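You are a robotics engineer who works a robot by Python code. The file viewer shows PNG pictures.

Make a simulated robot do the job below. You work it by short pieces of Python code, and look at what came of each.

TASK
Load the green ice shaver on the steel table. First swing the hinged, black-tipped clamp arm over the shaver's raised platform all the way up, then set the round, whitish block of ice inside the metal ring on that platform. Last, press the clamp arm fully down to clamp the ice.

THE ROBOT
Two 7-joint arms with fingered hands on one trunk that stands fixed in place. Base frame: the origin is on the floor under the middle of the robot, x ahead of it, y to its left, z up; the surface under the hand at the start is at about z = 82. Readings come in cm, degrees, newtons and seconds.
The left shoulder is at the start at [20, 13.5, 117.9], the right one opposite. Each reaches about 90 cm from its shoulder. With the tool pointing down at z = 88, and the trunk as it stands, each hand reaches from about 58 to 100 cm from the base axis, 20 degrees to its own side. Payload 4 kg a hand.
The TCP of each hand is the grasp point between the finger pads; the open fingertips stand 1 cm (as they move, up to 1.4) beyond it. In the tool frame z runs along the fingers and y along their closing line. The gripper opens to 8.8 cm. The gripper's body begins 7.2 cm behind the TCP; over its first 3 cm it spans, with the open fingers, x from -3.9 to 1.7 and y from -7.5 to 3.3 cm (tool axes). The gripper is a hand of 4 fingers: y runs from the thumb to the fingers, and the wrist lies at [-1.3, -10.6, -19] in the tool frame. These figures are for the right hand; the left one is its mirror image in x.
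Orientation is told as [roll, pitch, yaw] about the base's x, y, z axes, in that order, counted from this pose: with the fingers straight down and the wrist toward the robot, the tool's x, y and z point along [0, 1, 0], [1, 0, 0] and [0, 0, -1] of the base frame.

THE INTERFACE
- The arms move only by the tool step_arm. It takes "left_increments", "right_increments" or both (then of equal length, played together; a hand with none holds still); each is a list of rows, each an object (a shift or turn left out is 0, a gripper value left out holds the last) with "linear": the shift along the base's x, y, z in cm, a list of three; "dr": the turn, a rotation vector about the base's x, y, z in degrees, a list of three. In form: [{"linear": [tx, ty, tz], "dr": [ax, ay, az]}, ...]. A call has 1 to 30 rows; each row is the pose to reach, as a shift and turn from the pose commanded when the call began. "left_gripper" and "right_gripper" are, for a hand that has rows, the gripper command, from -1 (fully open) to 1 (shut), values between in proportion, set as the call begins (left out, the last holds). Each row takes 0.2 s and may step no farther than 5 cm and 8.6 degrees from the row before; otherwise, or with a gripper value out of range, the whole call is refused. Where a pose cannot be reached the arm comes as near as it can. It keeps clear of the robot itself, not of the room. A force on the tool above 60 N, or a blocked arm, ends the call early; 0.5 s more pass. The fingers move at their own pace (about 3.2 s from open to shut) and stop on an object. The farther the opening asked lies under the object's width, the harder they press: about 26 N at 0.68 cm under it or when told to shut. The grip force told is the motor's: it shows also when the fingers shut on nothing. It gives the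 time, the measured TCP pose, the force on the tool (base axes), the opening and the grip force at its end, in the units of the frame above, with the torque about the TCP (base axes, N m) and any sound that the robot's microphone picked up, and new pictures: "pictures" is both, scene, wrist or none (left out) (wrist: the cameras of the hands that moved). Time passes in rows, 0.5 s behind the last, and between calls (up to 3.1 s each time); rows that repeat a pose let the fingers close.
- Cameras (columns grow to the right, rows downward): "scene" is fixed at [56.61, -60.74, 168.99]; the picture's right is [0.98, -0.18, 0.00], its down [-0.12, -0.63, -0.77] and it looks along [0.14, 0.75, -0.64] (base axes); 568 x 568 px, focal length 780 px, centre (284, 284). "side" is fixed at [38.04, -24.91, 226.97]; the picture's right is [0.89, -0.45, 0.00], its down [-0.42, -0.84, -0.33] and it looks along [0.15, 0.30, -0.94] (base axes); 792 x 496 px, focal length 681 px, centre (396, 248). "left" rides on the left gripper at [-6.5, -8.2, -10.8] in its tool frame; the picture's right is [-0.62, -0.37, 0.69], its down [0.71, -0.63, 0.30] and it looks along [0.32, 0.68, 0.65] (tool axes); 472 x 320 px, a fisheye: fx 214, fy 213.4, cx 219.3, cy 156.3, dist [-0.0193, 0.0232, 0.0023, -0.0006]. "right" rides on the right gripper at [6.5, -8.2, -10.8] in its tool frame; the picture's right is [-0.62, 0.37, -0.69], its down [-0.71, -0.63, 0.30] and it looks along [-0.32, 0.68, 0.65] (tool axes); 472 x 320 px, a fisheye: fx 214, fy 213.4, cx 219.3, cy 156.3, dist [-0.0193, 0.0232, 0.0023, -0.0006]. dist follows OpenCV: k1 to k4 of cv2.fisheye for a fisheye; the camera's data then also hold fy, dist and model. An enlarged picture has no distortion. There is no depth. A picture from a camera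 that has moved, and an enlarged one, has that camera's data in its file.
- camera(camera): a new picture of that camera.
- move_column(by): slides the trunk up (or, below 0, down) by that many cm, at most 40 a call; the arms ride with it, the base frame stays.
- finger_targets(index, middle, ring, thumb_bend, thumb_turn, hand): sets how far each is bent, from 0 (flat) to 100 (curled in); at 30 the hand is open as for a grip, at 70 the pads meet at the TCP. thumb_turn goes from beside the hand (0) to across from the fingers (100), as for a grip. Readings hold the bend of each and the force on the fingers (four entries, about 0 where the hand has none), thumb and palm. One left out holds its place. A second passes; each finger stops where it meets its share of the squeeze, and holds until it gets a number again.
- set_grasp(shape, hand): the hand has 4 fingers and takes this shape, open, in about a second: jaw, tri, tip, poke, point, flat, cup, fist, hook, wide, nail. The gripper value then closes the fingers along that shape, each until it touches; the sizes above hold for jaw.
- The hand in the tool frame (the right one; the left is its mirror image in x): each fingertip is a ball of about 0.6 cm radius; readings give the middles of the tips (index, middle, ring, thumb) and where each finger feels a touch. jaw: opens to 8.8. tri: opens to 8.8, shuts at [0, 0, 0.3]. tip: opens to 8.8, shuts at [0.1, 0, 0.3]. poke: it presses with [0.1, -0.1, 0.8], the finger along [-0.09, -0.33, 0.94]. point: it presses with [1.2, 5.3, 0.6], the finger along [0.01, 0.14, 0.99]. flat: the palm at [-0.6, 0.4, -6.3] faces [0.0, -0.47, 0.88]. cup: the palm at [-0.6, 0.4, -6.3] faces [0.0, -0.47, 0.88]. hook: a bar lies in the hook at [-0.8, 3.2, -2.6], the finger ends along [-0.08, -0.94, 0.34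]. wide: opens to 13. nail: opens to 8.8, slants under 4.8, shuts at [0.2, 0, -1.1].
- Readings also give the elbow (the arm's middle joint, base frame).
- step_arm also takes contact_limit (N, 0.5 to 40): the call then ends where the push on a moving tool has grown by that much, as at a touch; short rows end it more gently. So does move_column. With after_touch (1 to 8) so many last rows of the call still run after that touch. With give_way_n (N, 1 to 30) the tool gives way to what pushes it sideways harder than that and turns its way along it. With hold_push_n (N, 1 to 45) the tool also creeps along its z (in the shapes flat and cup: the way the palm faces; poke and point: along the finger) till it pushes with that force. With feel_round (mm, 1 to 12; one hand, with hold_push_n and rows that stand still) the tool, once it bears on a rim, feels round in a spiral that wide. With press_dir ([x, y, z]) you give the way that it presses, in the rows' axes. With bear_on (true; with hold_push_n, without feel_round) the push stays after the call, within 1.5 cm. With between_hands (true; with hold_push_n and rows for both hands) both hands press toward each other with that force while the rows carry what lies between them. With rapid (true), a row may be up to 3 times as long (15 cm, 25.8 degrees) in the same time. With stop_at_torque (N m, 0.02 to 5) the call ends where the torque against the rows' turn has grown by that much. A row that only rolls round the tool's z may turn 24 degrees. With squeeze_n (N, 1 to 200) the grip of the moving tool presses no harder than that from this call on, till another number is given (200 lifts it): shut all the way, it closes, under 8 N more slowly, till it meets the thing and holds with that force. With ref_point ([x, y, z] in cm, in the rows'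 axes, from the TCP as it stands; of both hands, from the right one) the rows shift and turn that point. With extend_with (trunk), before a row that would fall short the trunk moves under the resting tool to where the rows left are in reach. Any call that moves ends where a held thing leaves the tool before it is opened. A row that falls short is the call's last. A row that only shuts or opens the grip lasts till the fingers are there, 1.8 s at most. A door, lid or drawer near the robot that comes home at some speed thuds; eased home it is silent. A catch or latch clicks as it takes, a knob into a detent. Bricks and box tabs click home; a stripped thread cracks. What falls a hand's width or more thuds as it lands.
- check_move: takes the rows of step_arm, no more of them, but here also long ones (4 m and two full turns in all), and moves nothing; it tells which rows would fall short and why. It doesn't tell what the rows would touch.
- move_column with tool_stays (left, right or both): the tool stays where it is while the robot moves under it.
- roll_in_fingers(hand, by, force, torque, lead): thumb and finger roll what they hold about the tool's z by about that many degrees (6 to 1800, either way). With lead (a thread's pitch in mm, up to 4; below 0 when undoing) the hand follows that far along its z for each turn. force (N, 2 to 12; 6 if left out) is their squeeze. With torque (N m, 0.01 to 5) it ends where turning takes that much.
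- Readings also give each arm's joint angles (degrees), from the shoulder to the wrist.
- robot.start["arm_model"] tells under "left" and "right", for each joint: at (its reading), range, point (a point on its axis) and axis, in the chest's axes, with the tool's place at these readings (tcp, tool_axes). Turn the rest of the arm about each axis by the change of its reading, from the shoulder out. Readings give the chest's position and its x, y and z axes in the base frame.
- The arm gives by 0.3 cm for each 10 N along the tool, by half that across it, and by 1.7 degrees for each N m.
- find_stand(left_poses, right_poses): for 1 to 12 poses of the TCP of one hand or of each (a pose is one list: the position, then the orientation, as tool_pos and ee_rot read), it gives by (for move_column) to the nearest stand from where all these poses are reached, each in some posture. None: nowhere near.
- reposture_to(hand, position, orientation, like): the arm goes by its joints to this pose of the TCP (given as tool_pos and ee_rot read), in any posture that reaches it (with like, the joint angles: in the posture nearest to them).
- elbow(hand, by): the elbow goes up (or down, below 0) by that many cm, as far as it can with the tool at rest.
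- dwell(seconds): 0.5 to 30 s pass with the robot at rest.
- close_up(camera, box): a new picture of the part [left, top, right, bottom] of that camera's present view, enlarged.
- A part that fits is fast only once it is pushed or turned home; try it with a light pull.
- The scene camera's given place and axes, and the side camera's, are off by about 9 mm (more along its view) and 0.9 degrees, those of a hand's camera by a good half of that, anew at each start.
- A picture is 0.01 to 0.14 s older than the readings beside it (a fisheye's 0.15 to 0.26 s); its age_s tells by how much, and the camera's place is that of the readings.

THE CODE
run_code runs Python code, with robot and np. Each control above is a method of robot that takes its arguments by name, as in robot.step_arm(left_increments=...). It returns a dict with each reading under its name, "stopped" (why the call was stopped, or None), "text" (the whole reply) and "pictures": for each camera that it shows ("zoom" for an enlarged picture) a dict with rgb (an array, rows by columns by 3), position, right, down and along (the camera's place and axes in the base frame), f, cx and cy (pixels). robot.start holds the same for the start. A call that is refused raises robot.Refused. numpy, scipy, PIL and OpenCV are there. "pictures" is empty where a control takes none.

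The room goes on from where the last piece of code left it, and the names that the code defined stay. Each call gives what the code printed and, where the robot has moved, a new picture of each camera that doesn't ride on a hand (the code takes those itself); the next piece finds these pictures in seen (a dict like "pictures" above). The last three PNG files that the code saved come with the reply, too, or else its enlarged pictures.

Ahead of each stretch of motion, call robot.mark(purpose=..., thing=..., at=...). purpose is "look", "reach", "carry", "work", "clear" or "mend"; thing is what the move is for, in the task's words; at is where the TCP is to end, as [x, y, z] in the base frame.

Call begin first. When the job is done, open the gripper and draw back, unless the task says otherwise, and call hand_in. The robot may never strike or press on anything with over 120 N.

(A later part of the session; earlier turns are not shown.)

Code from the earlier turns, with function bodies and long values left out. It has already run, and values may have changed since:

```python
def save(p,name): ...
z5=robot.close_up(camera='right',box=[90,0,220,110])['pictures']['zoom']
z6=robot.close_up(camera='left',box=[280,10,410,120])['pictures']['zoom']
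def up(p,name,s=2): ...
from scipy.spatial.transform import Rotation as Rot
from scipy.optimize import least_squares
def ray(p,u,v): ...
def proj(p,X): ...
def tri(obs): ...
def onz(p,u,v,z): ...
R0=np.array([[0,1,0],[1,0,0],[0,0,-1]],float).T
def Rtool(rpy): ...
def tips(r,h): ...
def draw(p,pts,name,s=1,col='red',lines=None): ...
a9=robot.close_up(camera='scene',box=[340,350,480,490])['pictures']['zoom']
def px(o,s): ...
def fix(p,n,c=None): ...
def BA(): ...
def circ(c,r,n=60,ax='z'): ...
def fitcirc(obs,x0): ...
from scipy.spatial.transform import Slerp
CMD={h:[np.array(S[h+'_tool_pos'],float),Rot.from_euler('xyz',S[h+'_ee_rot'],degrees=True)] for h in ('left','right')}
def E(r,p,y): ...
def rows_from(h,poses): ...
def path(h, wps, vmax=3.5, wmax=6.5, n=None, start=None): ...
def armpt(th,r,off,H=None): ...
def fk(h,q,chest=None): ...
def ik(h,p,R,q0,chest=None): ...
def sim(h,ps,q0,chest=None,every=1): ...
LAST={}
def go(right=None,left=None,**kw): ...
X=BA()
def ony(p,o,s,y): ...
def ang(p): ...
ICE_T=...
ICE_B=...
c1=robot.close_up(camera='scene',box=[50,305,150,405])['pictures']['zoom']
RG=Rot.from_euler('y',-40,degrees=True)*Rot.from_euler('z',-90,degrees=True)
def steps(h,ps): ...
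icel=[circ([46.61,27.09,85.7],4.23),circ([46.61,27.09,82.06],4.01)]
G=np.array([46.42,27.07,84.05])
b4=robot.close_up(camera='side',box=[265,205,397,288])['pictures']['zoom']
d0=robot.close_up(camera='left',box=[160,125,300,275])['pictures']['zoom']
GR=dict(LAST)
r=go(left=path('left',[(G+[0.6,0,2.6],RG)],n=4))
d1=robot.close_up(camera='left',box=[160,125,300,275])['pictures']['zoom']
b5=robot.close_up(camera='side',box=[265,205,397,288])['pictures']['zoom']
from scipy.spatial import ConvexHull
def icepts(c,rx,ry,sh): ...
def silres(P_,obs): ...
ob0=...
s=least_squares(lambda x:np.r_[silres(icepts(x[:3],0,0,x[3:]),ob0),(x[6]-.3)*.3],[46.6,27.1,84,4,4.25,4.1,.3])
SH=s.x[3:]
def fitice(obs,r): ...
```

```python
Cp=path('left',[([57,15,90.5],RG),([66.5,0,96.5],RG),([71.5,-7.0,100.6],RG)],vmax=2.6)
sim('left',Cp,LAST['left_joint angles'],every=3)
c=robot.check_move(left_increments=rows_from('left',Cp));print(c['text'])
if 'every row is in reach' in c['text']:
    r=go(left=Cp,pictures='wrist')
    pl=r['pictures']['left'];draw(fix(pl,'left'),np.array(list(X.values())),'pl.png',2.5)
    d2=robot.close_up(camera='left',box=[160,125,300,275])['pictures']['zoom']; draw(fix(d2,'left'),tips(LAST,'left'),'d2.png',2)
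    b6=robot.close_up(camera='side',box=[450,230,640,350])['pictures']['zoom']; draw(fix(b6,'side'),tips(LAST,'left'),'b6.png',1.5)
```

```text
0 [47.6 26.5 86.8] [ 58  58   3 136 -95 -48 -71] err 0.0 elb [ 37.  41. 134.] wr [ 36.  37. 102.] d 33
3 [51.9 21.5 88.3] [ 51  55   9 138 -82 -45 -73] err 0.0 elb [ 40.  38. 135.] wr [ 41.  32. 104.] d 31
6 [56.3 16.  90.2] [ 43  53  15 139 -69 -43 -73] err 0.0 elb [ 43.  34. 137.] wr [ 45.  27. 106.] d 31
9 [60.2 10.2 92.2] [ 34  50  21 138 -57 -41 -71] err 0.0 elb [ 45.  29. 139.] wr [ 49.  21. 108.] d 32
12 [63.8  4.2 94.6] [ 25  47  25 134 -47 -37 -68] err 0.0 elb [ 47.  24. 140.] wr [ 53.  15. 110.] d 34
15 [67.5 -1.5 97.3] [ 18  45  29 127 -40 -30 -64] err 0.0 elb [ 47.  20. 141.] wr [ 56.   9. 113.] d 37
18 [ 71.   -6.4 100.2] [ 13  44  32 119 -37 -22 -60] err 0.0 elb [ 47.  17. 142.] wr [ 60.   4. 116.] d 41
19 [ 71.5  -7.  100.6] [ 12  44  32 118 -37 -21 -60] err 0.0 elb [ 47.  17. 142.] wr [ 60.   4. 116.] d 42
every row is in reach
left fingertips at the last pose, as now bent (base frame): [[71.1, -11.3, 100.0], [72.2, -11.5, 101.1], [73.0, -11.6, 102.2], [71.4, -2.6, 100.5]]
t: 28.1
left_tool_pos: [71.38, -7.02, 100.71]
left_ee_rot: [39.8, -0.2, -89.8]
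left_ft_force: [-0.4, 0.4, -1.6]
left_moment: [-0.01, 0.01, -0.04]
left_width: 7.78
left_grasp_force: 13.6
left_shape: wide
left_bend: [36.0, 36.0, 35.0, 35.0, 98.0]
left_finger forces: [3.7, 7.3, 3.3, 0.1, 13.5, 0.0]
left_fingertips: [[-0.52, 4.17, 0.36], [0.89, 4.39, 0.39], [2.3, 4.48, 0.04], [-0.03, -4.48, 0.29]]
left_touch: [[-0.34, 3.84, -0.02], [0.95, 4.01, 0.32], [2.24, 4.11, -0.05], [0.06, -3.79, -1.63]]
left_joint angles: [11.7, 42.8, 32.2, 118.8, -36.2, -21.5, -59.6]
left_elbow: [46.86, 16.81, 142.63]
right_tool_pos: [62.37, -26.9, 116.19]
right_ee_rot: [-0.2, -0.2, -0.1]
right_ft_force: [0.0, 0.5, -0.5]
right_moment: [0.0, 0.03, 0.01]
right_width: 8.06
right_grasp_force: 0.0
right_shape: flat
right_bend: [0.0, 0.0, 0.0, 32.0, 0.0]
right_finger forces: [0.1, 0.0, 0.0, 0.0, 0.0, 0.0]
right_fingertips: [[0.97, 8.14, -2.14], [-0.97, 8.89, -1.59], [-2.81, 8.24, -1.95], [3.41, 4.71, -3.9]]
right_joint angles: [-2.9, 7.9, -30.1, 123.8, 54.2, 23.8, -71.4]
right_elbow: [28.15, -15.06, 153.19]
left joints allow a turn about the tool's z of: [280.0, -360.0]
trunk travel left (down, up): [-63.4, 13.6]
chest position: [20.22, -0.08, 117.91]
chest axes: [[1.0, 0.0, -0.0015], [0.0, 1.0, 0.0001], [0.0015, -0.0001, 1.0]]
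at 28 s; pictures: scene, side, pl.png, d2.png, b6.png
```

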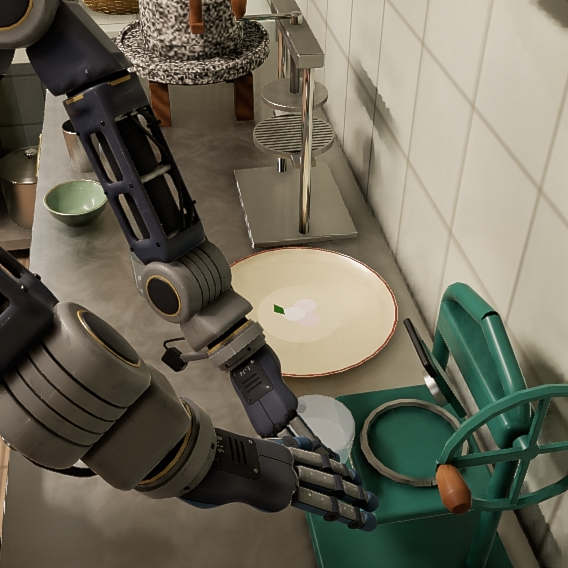

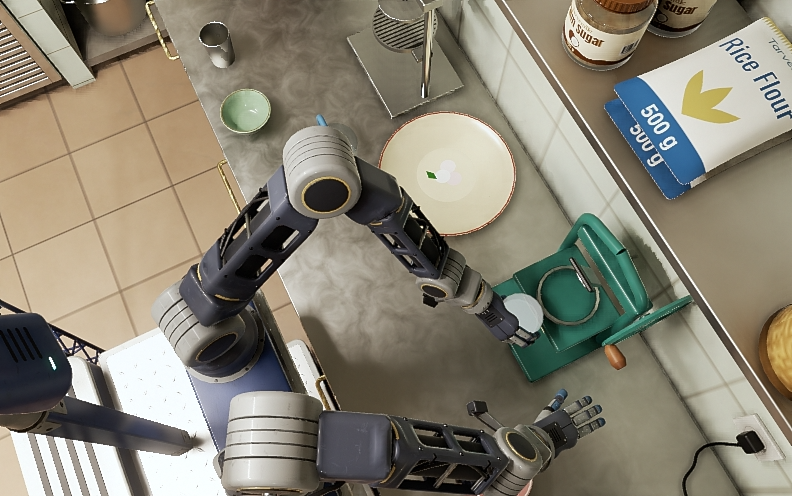

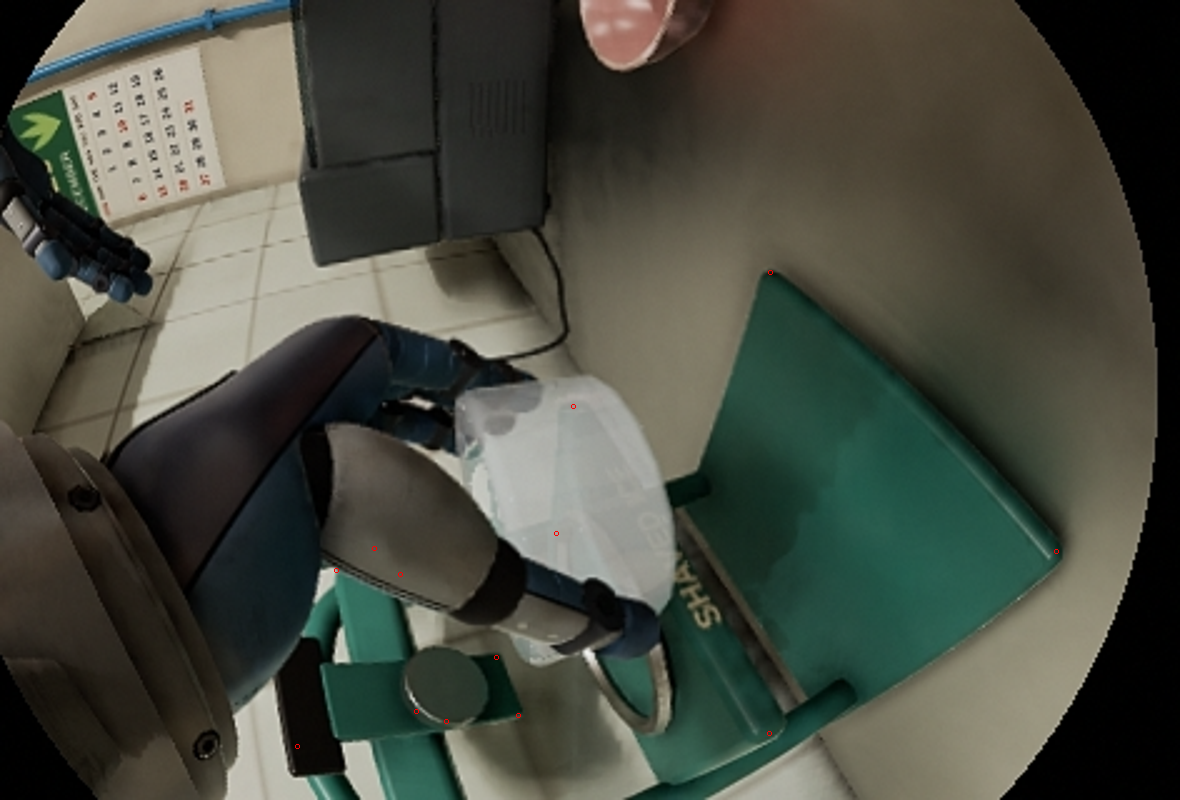

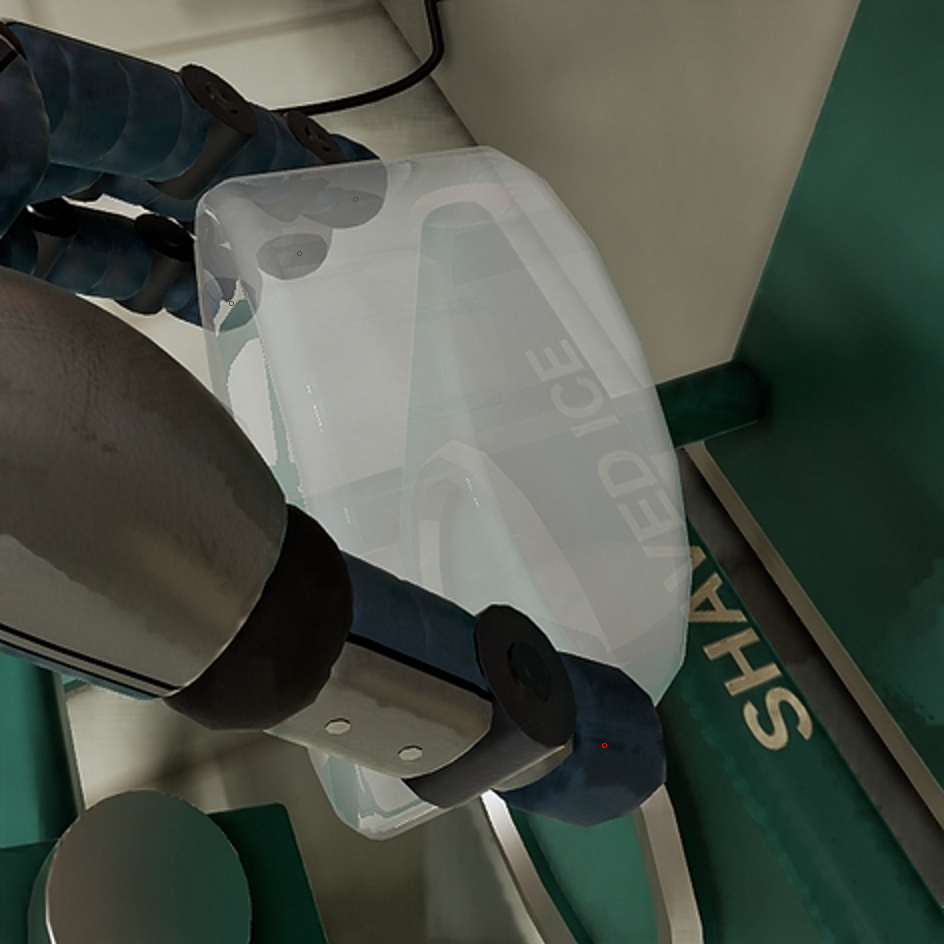

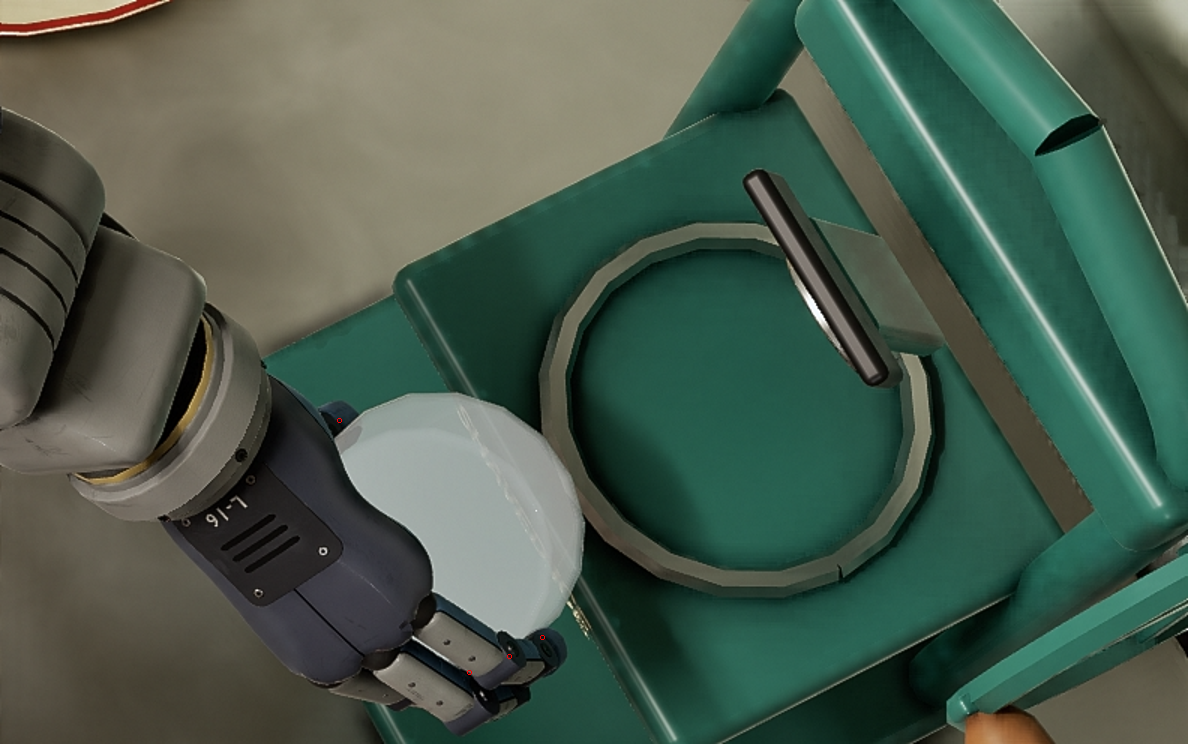

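```python
xi=fitice([(d2,'left',[(196,210),(225,178),(360,161),(490,146),(540,172),(592,240),(640,340),(676,455),(691,560),(685,665),(660,700),(380,839),(340,820),(205,340)],2),
        (b6,'side',[(368,408),(410,393),(456,392),(502,406),(541,433),(570,470),(584,515),(580,570)],1.5)],LAST)
RO=[(a9,'scene',[(161,690),(174,800),(232,908),(332,1000),(462,1068),(600,1101),(745,1100),(1050,790),(188,590)],2),
 (b6,'side',[(540,385),(556,322),(594,272),(648,237),(710,222),(938,440),(925,500),(888,552),(835,585),(772,598),(707,594),(645,568),(590,520)],1.5),
 (z5,'right',[(351,595),(362,650),(400,705),(460,752),(530,776),(585,768),(613,730),(614,680),(400,536),(365,555)],2),
 (z6,'left',[(160,690),(172,733),(215,754),(275,753),(340,728),(395,680),(415,625),(400,580),(175,640)],2),
 (d2,'left',[(418,470),(448,442),(485,455),(545,520),(690,860),(702,930),(482,800),(530,930),(412,520)],2),
 (pl,'left',[(655,735),(671,722),(673,690),(625,718),(600,685)],2.5)]
def torus(x): return np.concatenate([circ([x[0],x[1],x[2]+.5*np.sin(a)],x[3]+.5*np.cos(a)) for a in np.linspace(0,2*np.pi,12,endpoint=False)])
s=least_squares(lambda x:silres(torus(x),RO),[84,-7.2,97.1,5.9]);print('ring',s.x,s.fun.std());RING=s.x
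e1=robot.close_up(camera='left',box=[150,230,330,320])['pictures']['zoom']
draw(fix(e1,'left'),np.array([armpt(60.7,0,-.6,np.array([88.35,y,102.4])) for y in (-5.2,-9.2)]+[armpt(60.7,rr,-1.6,np.array([88.35,-7.2,102.4])) for rr in (2.1,6.6)]),'e1.png',2.5,lines=[circ(RING[:3],RING[3]),np.array([[76.5,-10,96.4],[76.5,1.8,96.4],[91,1.8,96.4]])])
e2=robot.close_up(camera='right',box=[60,0,220,140])['pictures']['zoom'];draw(fix(e2,'right'),tips(LAST,'left'),'e2.png',2,lines=[circ(RING[:3],RING[3])])
```

```text
centre [ 72.19  -7.12 100.79] rel [ 0.81 -0.1   0.08] tilt [2.94 2.08] sd 0.036
ring [83.92 -7.26 97.36  5.79] 0.14403369257628873
at 28 s; pictures: e1.png, e2.png
```

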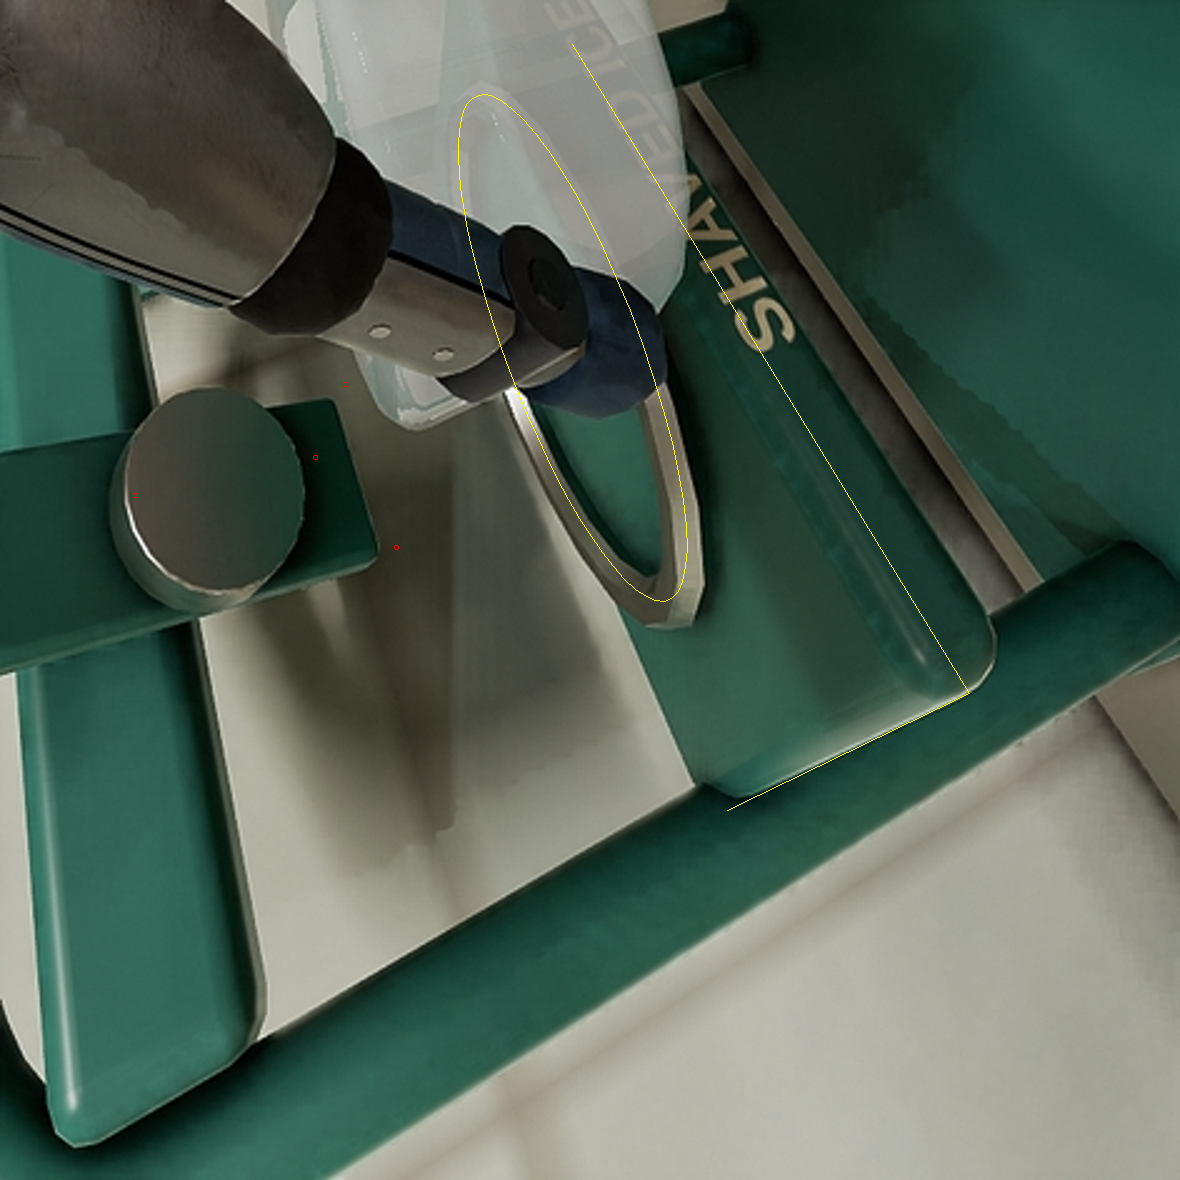

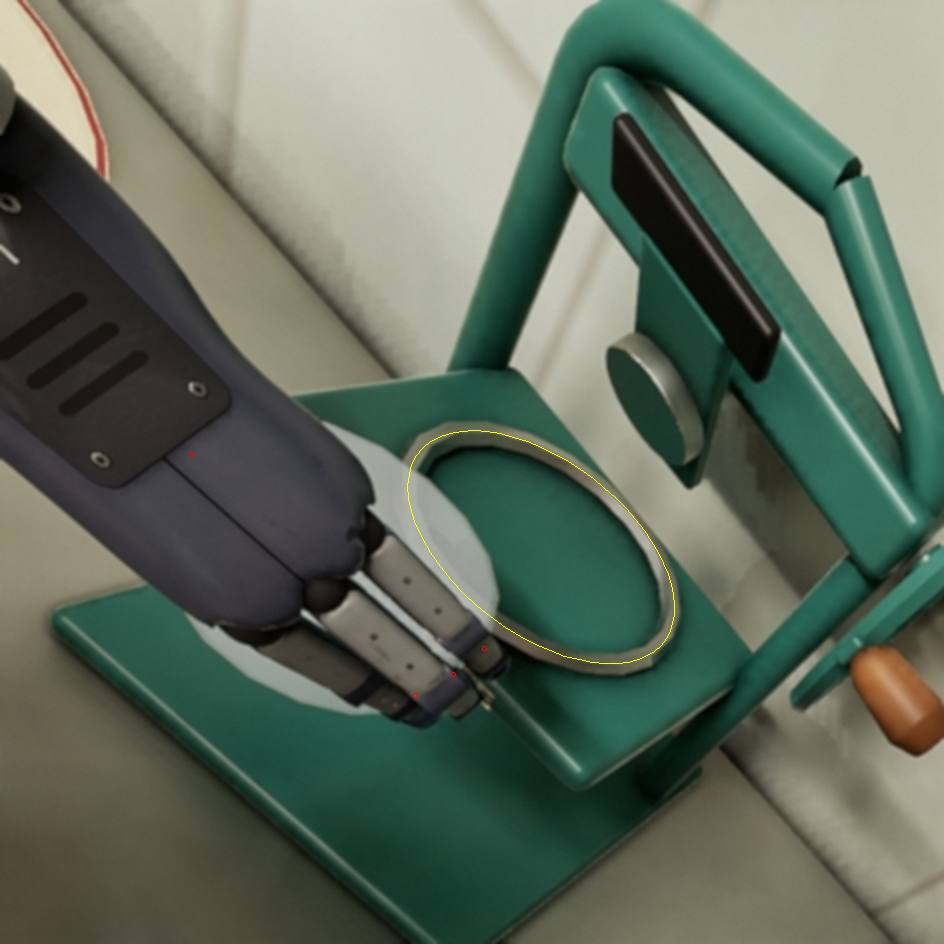

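```python
RP=Rot.from_euler('x',-2.5,degrees=True)*RG
OFF=np.array([0.73,-0.1,0.19])
sl=Slerp([0,1],Rot.concatenate([RG,RP]))
w=[(73.5,100.8),(75.5,100.8),(77.5,100.8),(79.5,100.8),(81.3,100.75),(82.4,100.65),(82.95,100.4),(83.3,100.05),(83.6,99.7),(83.8,99.4),(83.85,99.15),(83.85,98.95),(83.85,98.75),(83.85,98.55),(83.85,98.35),(83.85,98.15)]
ps=[(np.array([x,-7.22,z])-OFF,sl(min(1,(i+1)/4))) for i,(x,z) in enumerate(w)]
r=go(left=ps,contact_limit=5)
d3=robot.close_up(camera='left',box=[160,125,310,285])['pictures']['zoom']; draw(fix(d3,'left'),None,'d3.png',2)
b7=robot.close_up(camera='side',box=[490,230,650,330])['pictures']['zoom']; draw(fix(b7,'side'),None,'b7.png',1.5)
b8=robot.close_up(camera='scene',box=[320,330,490,500])['pictures']['zoom']; draw(fix(b8,'scene'),None,'b8.png',1.5)
```

```text
t: 34.6
left_tool_pos: [82.78, -7.15, 98.86]
left_ee_rot: [40.1, -2.7, -89.9]
left_ft_force: [-0.3, 0.4, -1.5]
left_moment: [0.03, -0.01, -0.01]
left_width: 7.91
left_grasp_force: 13.9
left_shape: wide
left_bend: [34.0, 36.0, 36.0, 35.0, 99.0]
left_finger forces: [4.9, 7.0, 2.2, 0.1, 12.7, 0.1]
left_fingertips: [[-0.6, 4.45, 0.44], [0.93, 4.31, 0.41], [2.41, 4.44, 0.12], [0.16, -4.49, 0.15]]
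left_touch: [[-0.38, 3.54, -1.17], [1.0, 4.04, 0.4], [2.3, 4.05, 0.11], [0.26, -3.75, -1.34]]
left_joint angles: [20.8, 63.9, 49.0, 92.5, -49.0, -1.9, -61.9]
left_elbow: [52.57, 22.85, 131.89]
right_tool_pos: [62.38, -26.89, 116.19]
right_ee_rot: [-0.2, -0.2, 0.0]
right_ft_force: [0.2, 0.3, 0.4]
right_moment: [-0.02, -0.01, -0.01]
right_width: 8.06
right_grasp_force: 0.1
right_shape: flat
right_bend: [0.0, 0.0, 0.0, 32.0, 0.0]
right_finger forces: [0.0, 0.0, 0.1, 0.0, 0.0, 0.1]
right_fingertips: [[0.97, 8.14, -2.14], [-0.97, 8.89, -1.59], [-2.81, 8.24, -1.95], [3.41, 4.71, -3.9]]
right_joint angles: [-2.9, 7.9, -30.1, 123.8, 54.3, 23.8, -71.5]
right_elbow: [28.17, -14.73, 153.29]
left joints allow a turn about the tool's z of: [170.0, -360.0]
trunk travel left (down, up): [-63.5, 13.5]
chest position: [20.23, -0.08, 117.94]
chest axes: [[1.0, 0.0, -0.0016], [0.0, 1.0, 0.0001], [0.0016, -0.0001, 1.0]]
stopped in row 15 (left hand): the force on the tool changed by as much as was asked; the commanded pose now lies on the row's line, as far along as the tool got
at 35 s; pictures: scene, side, d3.png, b7.png, b8.png
```

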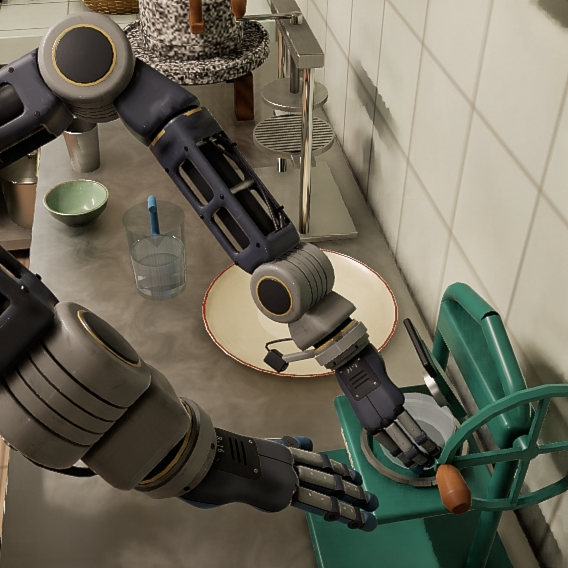

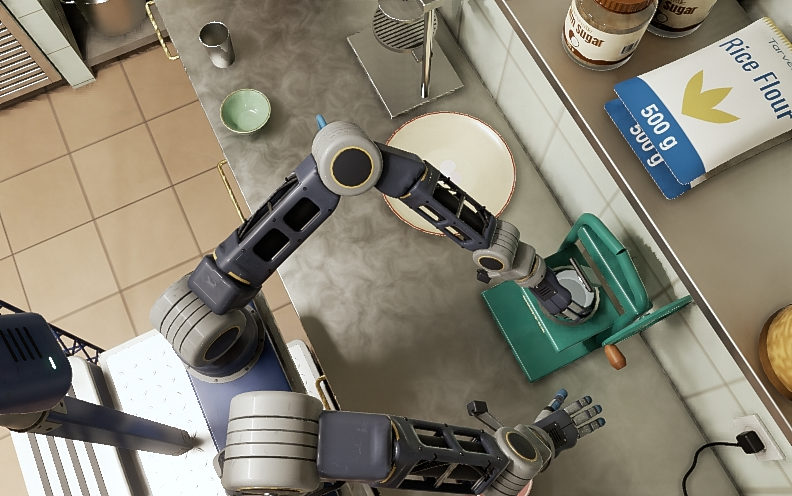

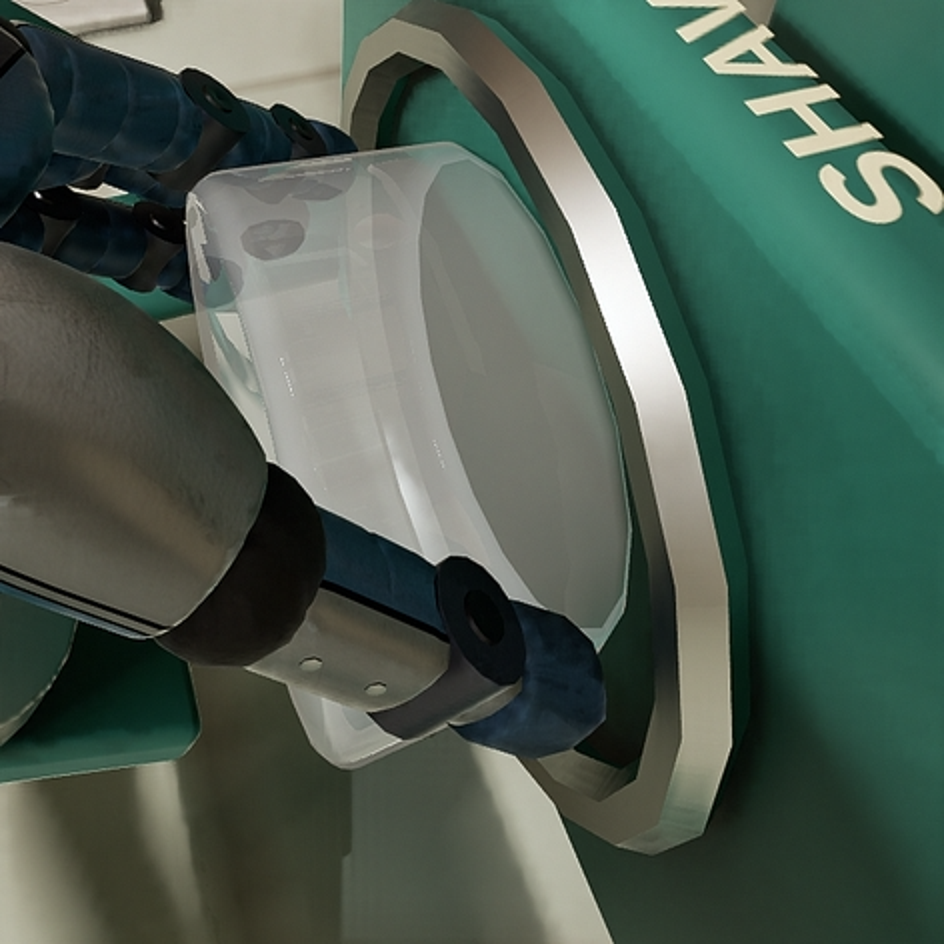

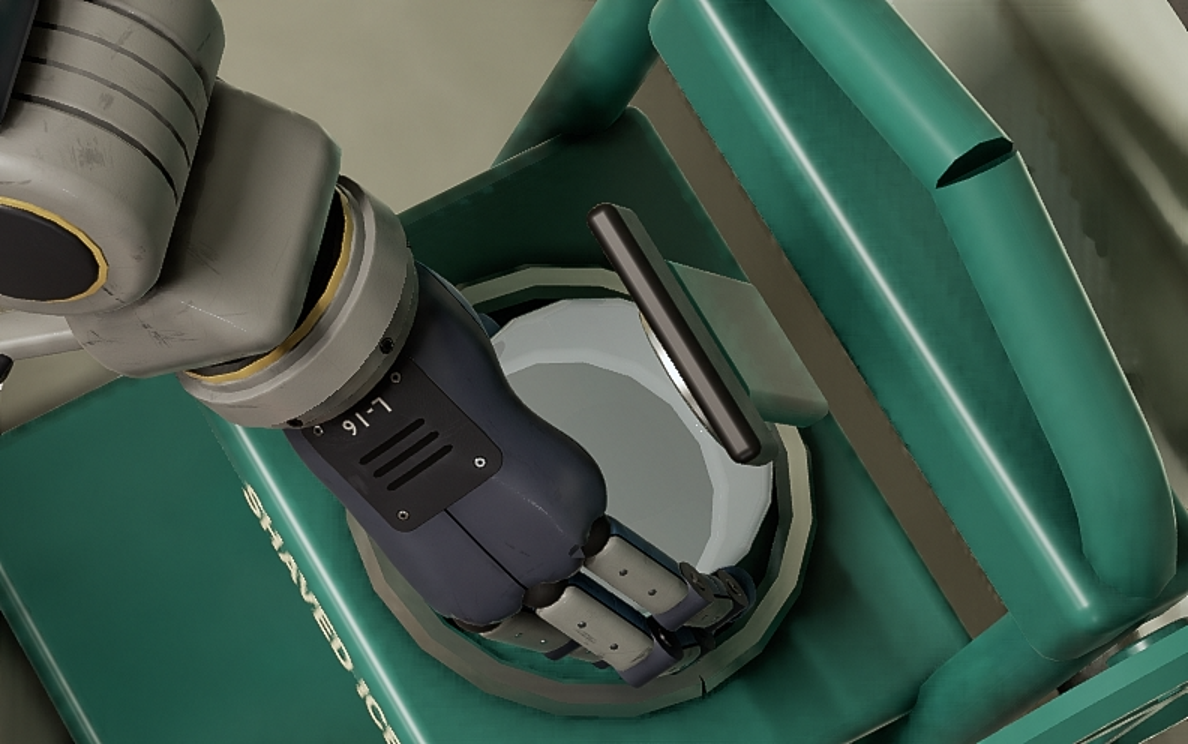

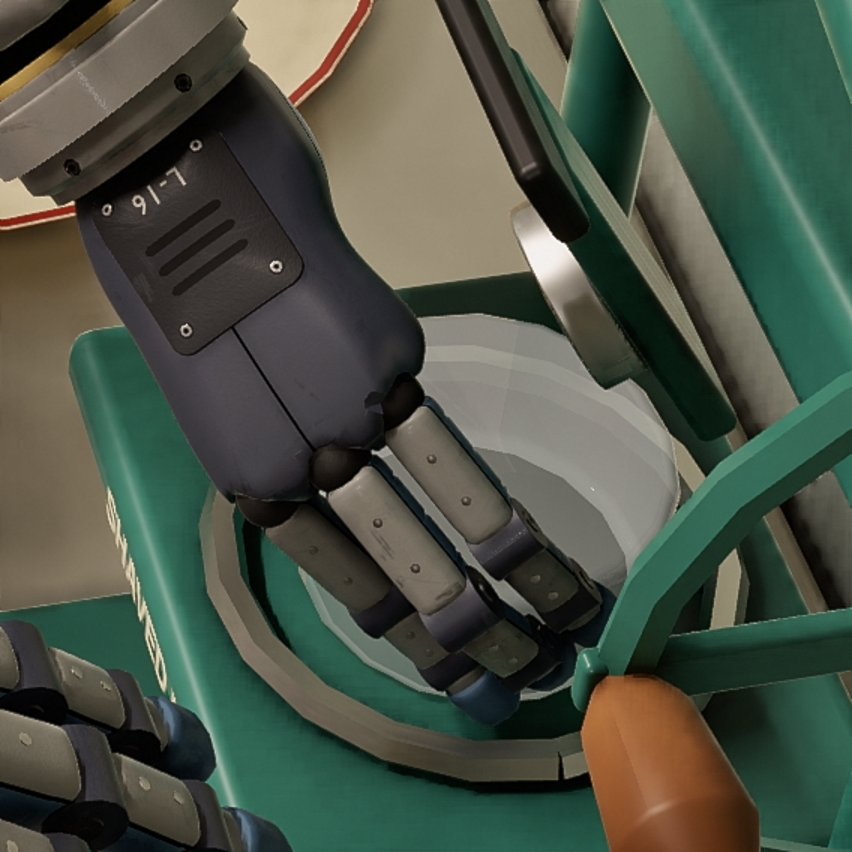

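```python
robot.mark(purpose='clear',thing='block of ice',at=[64,20,112])
r=robot.step_arm(left_increments=[{'linear':[0,0,0]}],left_gripper=-0.48)
print(r['left_width'],r['left_finger forces'],r['left_ft_force'],r['left_tool_pos'])
Rl=CMD['left'][1]
Lr=path('left',[([80.3,-7.15,100.8],Rl),([75.5,-7.0,104],Rl),([69.5,3,108.5],RG),([64,20,112],RG)],vmax=2.8)
c=robot.check_move(left_increments=rows_from('left',Lr));print(c['text'])
if r['left_width']>9.0 and 'every row is in reach' in c['text']:
    r=go(left=Lr)
b7=robot.close_up(camera='side',box=[490,230,650,330])['pictures']['zoom']; draw(fix(b7,'side'),None,'b7.png',1.5)
b8=robot.close_up(camera='scene',box=[320,310,510,500])['pictures']['zoom']; draw(fix(b8,'scene'),None,'b8.png',1.5)
```

```text
9.68 [0.0, 0.0, 0.0, 0.0, 0.0, 0.0] [0.7, 0.6, 0.1] [82.79, -7.14, 98.85]
every row is in reach
left fingertips at the last pose, as now bent (base frame): [[63.7, 14.6, 111.6], [64.9, 14.6, 112.5], [65.7, 14.6, 113.6], [64.0, 25.4, 112.1]]
t: 39.9
left_tool_pos: [64.26, 19.99, 112.09]
left_ee_rot: [40.0, 0.1, -90.2]
left_ft_force: [-0.2, 1.3, -0.3]
left_moment: [0.0, 0.0, -0.02]
left_width: 9.53
left_grasp_force: 0.0
left_shape: wide
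left_bend: [28.0, 27.0, 27.0, 18.0, 97.0]
left_finger forces: [0.0, 0.0, 0.0, 0.0, 0.1, 0.1]
left_fingertips: [[-0.49, 5.37, -0.03], [1.02, 5.39, 0.04], [2.26, 5.41, -0.19], [0.04, -5.52, -0.16]]
left_joint angles: [87.2, 68.9, 93.8, 124.9, -50.7, 31.1, -79.5]
left_elbow: [25.52, 46.58, 130.92]
right_tool_pos: [62.41, -26.78, 116.2]
right_ee_rot: [-0.2, -0.2, 0.0]
right_ft_force: [-0.3, 1.1, -0.2]
right_moment: [-0.02, 0.01, 0.03]
right_width: 8.06
right_grasp_force: 0.0
right_shape: flat
right_bend: [0.0, 0.0, 0.0, 32.0, 0.0]
right_finger forces: [0.0, 0.0, 0.0, 0.1, 0.0, 0.2]
right_fingertips: [[0.97, 8.14, -2.14], [-0.97, 8.89, -1.59], [-2.81, 8.24, -1.95], [3.41, 4.71, -3.9]]
right_joint angles: [-2.9, 8.0, -30.0, 123.7, 54.4, 23.8, -71.5]
right_elbow: [28.2, -14.92, 153.1]
left joints allow a turn about the tool's z of: [210.0, -70.0]
trunk travel left (down, up): [-63.5, 13.5]
chest position: [20.19, -0.04, 117.96]
chest axes: [[1.0, 0.0, -0.0013], [0.0, 1.0, -0.0003], [0.0013, 0.0003, 1.0]]
at 40 s; pictures: scene, side, b7.png, b8.png
```

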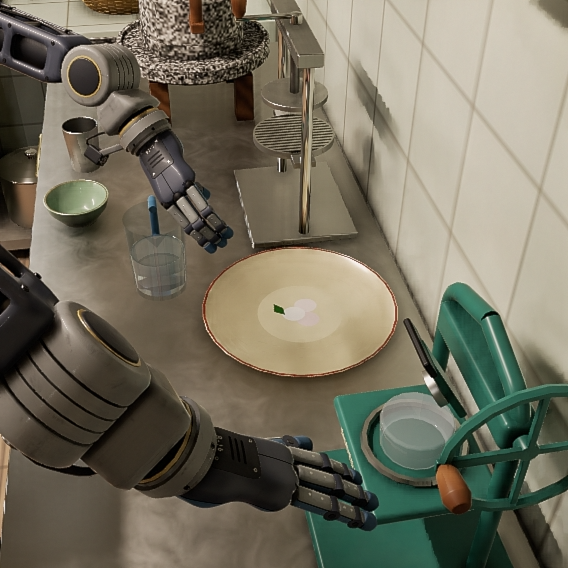

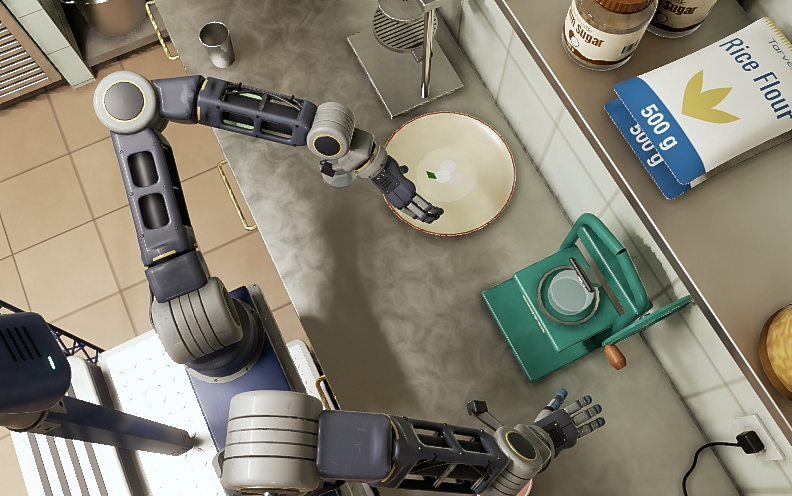

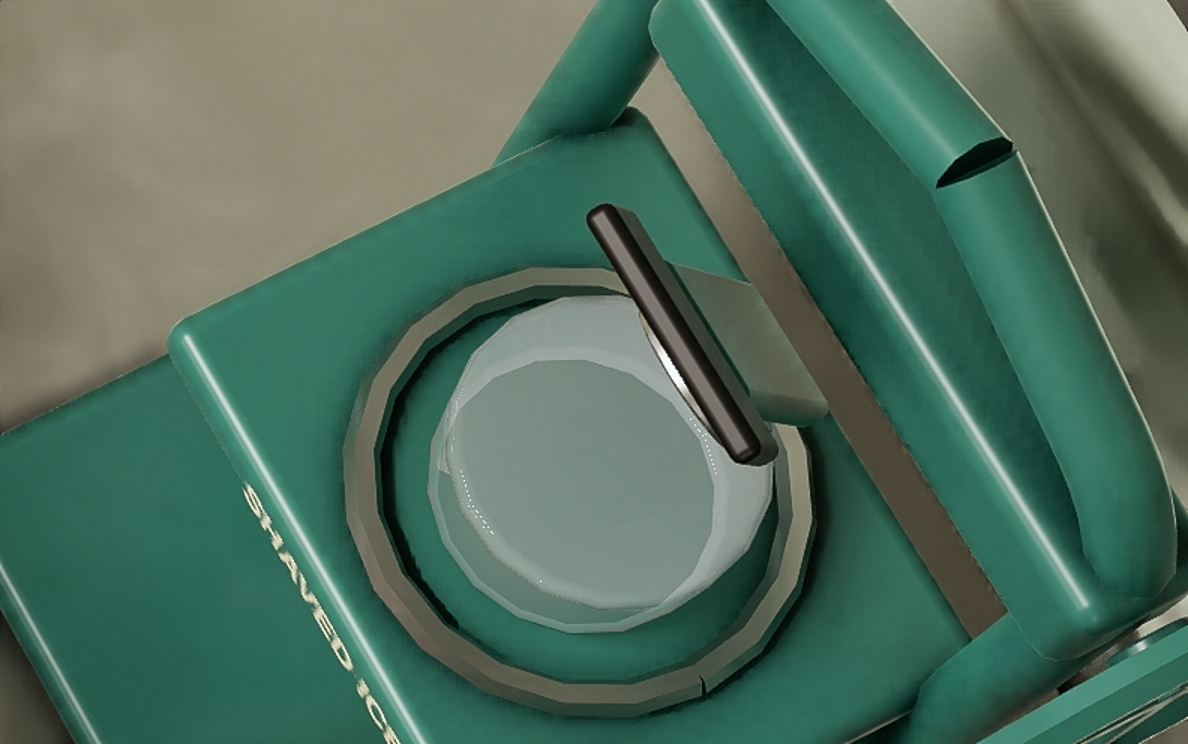

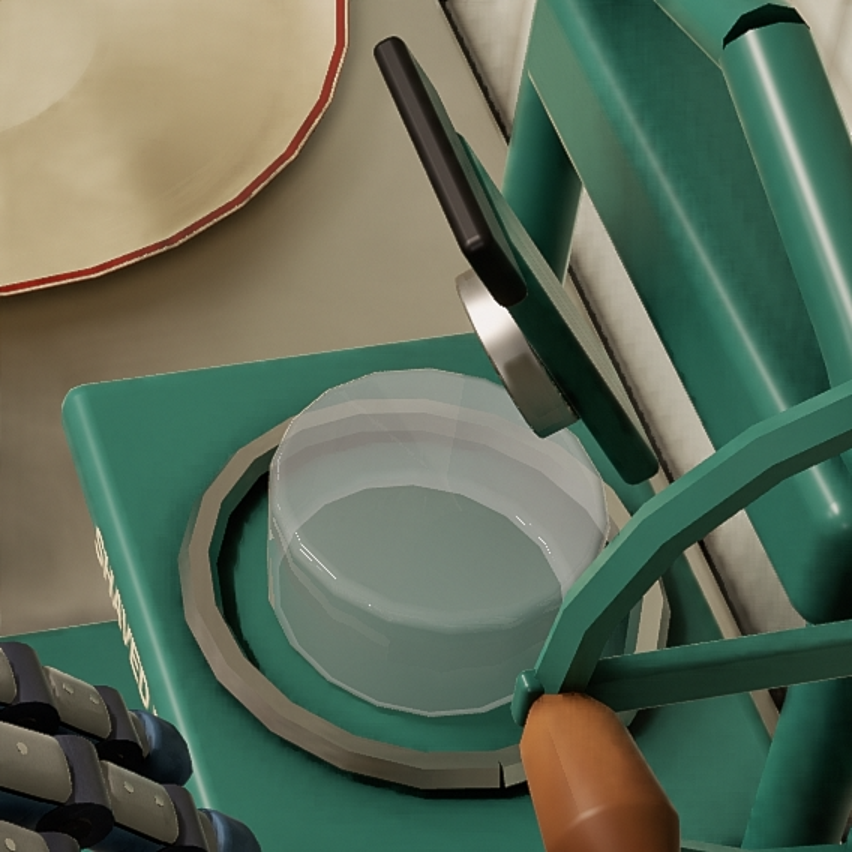

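```python
HINGE=np.array([88.35,-7.2,102.6])
R=E(0,0,0);M=R.as_matrix()@R0
TJ=np.array([-0.9,4.97,0.3])
T0=armpt(60.3,11.3,1.9)-M@TJ;print(T0)
Rp=path('right',[([71.5,-14,117.5],R),([78.3,-6.8,116.8],R),(T0,R)],vmax=2.8)
arc=[(armpt(t,11.3,1.15)-M@TJ,R) for t in np.linspace(58,-4,13)]
sim('right',Rp+arc,LAST['right_joint angles'],every=3)
c=robot.check_move(right_increments=rows_from('right',Rp+arc));print(c['text'])
if 'every row is in reach' in c['text']:
    robot.mark(purpose='reach',thing='black-tipped clamp arm',at=[float(a) for a in T0])
    robot.set_grasp(shape='jaw',hand='right')
    r=go(right=Rp)
    b8=robot.close_up(camera='scene',box=[320,270,510,460])['pictures']['zoom']; draw(fix(b8,'scene'),tips(LAST,'right'),'b8.png',1.5)
    pl=robot.camera(camera='left')['pictures']['left'];draw(fix(pl,'left'),tips(LAST,'right'),'pl.png',2.5)
    print(tips(LAST,'right'))
```

```text
[ 79.43  -6.3  113.66]
0 [ 62.5 -26.2 116.2] [ -4   8 -30 123  53  23 -69] err 0.0 elb [ 28. -15. 153.] wr [ 52. -27. 135.] d 39
3 [ 66.6 -20.3 117.1] [-16  11 -32 119  42  21 -49] err 0.0 elb [ 30. -13. 153.] wr [ 56. -22. 136.] d 41
6 [ 71.4 -14.1 117.5] [-27  17 -36 111  36  21 -33] err 0.0 elb [ 33.  -9. 151.] wr [ 61. -15. 136.] d 45
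9 [ 77.2  -7.7 117.1] [-34  28 -38  98  34  25 -22] err 0.0 elb [ 37.  -5. 149.] wr [ 67.  -9. 136.] d 50
12 [ 79.4  -6.3 113.7] [-31  33 -35  95  37  23 -23] err 0.0 elb [ 40.  -4. 146.] wr [ 69.  -8. 133.] d 51
15 [ 76.6  -6.3 112. ] [-31  30 -32 103  39  17 -26] err 0.0 elb [ 39.  -4. 148.] wr [ 66.  -8. 131.] d 48
18 [ 74.4  -6.3 109.9] [-29  28 -27 109  41  11 -29] err 0.0 elb [ 38.  -5. 148.] wr [ 64.  -8. 129.] d 46
21 [ 72.9  -6.3 107.2] [-22  28 -18 114  43   4 -32] err 0.0 elb [ 39.  -7. 148.] wr [ 62.  -8. 126.] d 44
24 [ 72.1  -6.3 104.3] [-14  29  -7 116  41  -3 -33] err 0.0 elb [ 40.  -9. 147.] wr [ 62.  -8. 123.] d 42
25 [ 72.   -6.3 103.3] [-11  31  -4 117  40  -5 -33] err 0.0 elb [ 41. -10. 147.] wr [ 61.  -8. 122.] d 42
every row is in reach
right fingertips at the last pose, as now bent (base frame): [[80.4, -5.2, 105.6], [81.2, -7.1, 105.1], [80.5, -9.0, 105.5], [77.0, -2.8, 107.4]]
t: 43.8
left_tool_pos: [64.26, 19.98, 112.08]
left_ee_rot: [39.9, 0.3, -90.1]
left_ft_force: [-0.9, 0.4, -0.5]
left_moment: [-0.02, -0.02, -0.02]
left_width: 9.53
left_grasp_force: 0.2
left_shape: wide
left_bend: [28.0, 27.0, 27.0, 18.0, 97.0]
left_finger forces: [0.0, 0.0, 0.0, 0.0, 0.0, 0.1]
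left_fingertips: [[-0.49, 5.37, -0.03], [1.02, 5.39, 0.04], [2.26, 5.41, -0.19], [0.04, -5.52, -0.16]]
left_joint angles: [87.2, 68.8, 93.8, 125.0, -50.8, 31.0, -79.4]
left_elbow: [25.15, 46.72, 131.13]
right_tool_pos: [79.74, -6.12, 113.85]
right_ee_rot: [-0.2, -0.2, -0.1]
right_ft_force: [0.0, 0.2, 0.2]
right_moment: [-0.01, 0.05, -0.02]
right_width: 7.91
right_grasp_force: 0.1
right_shape: jaw
right_bend: [32.0, 30.0, 30.0, 35.0, 97.0]
right_finger forces: [0.1, 0.1, 0.0, 0.0, 0.1, 0.0]
right_fingertips: [[0.45, 4.92, 0.25], [-0.87, 5.01, 0.35], [-2.3, 5.02, 0.03], [-0.01, -4.97, 0.13]]
right_joint angles: [-30.7, 32.6, -33.3, 95.2, 35.2, 22.1, -21.2]
right_elbow: [39.99, -3.91, 146.8]
right joints allow a turn about the tool's z of: [120.0, -120.0]
trunk travel left (down, up): [-63.5, 13.5]
chest position: [20.18, 0.1, 118.0]
chest axes: [[1.0, 0.0001, -0.0015], [-0.0001, 1.0, -0.0005], [0.0015, 0.0005, 1.0]]
[[ 84.66  -5.68 113.62]
 [ 84.75  -7.   113.52]
 [ 84.76  -8.43 113.85]
 [ 74.77  -6.12 113.7 ]]
at 44 s; pictures: scene, side, b8.png, pl.png
```

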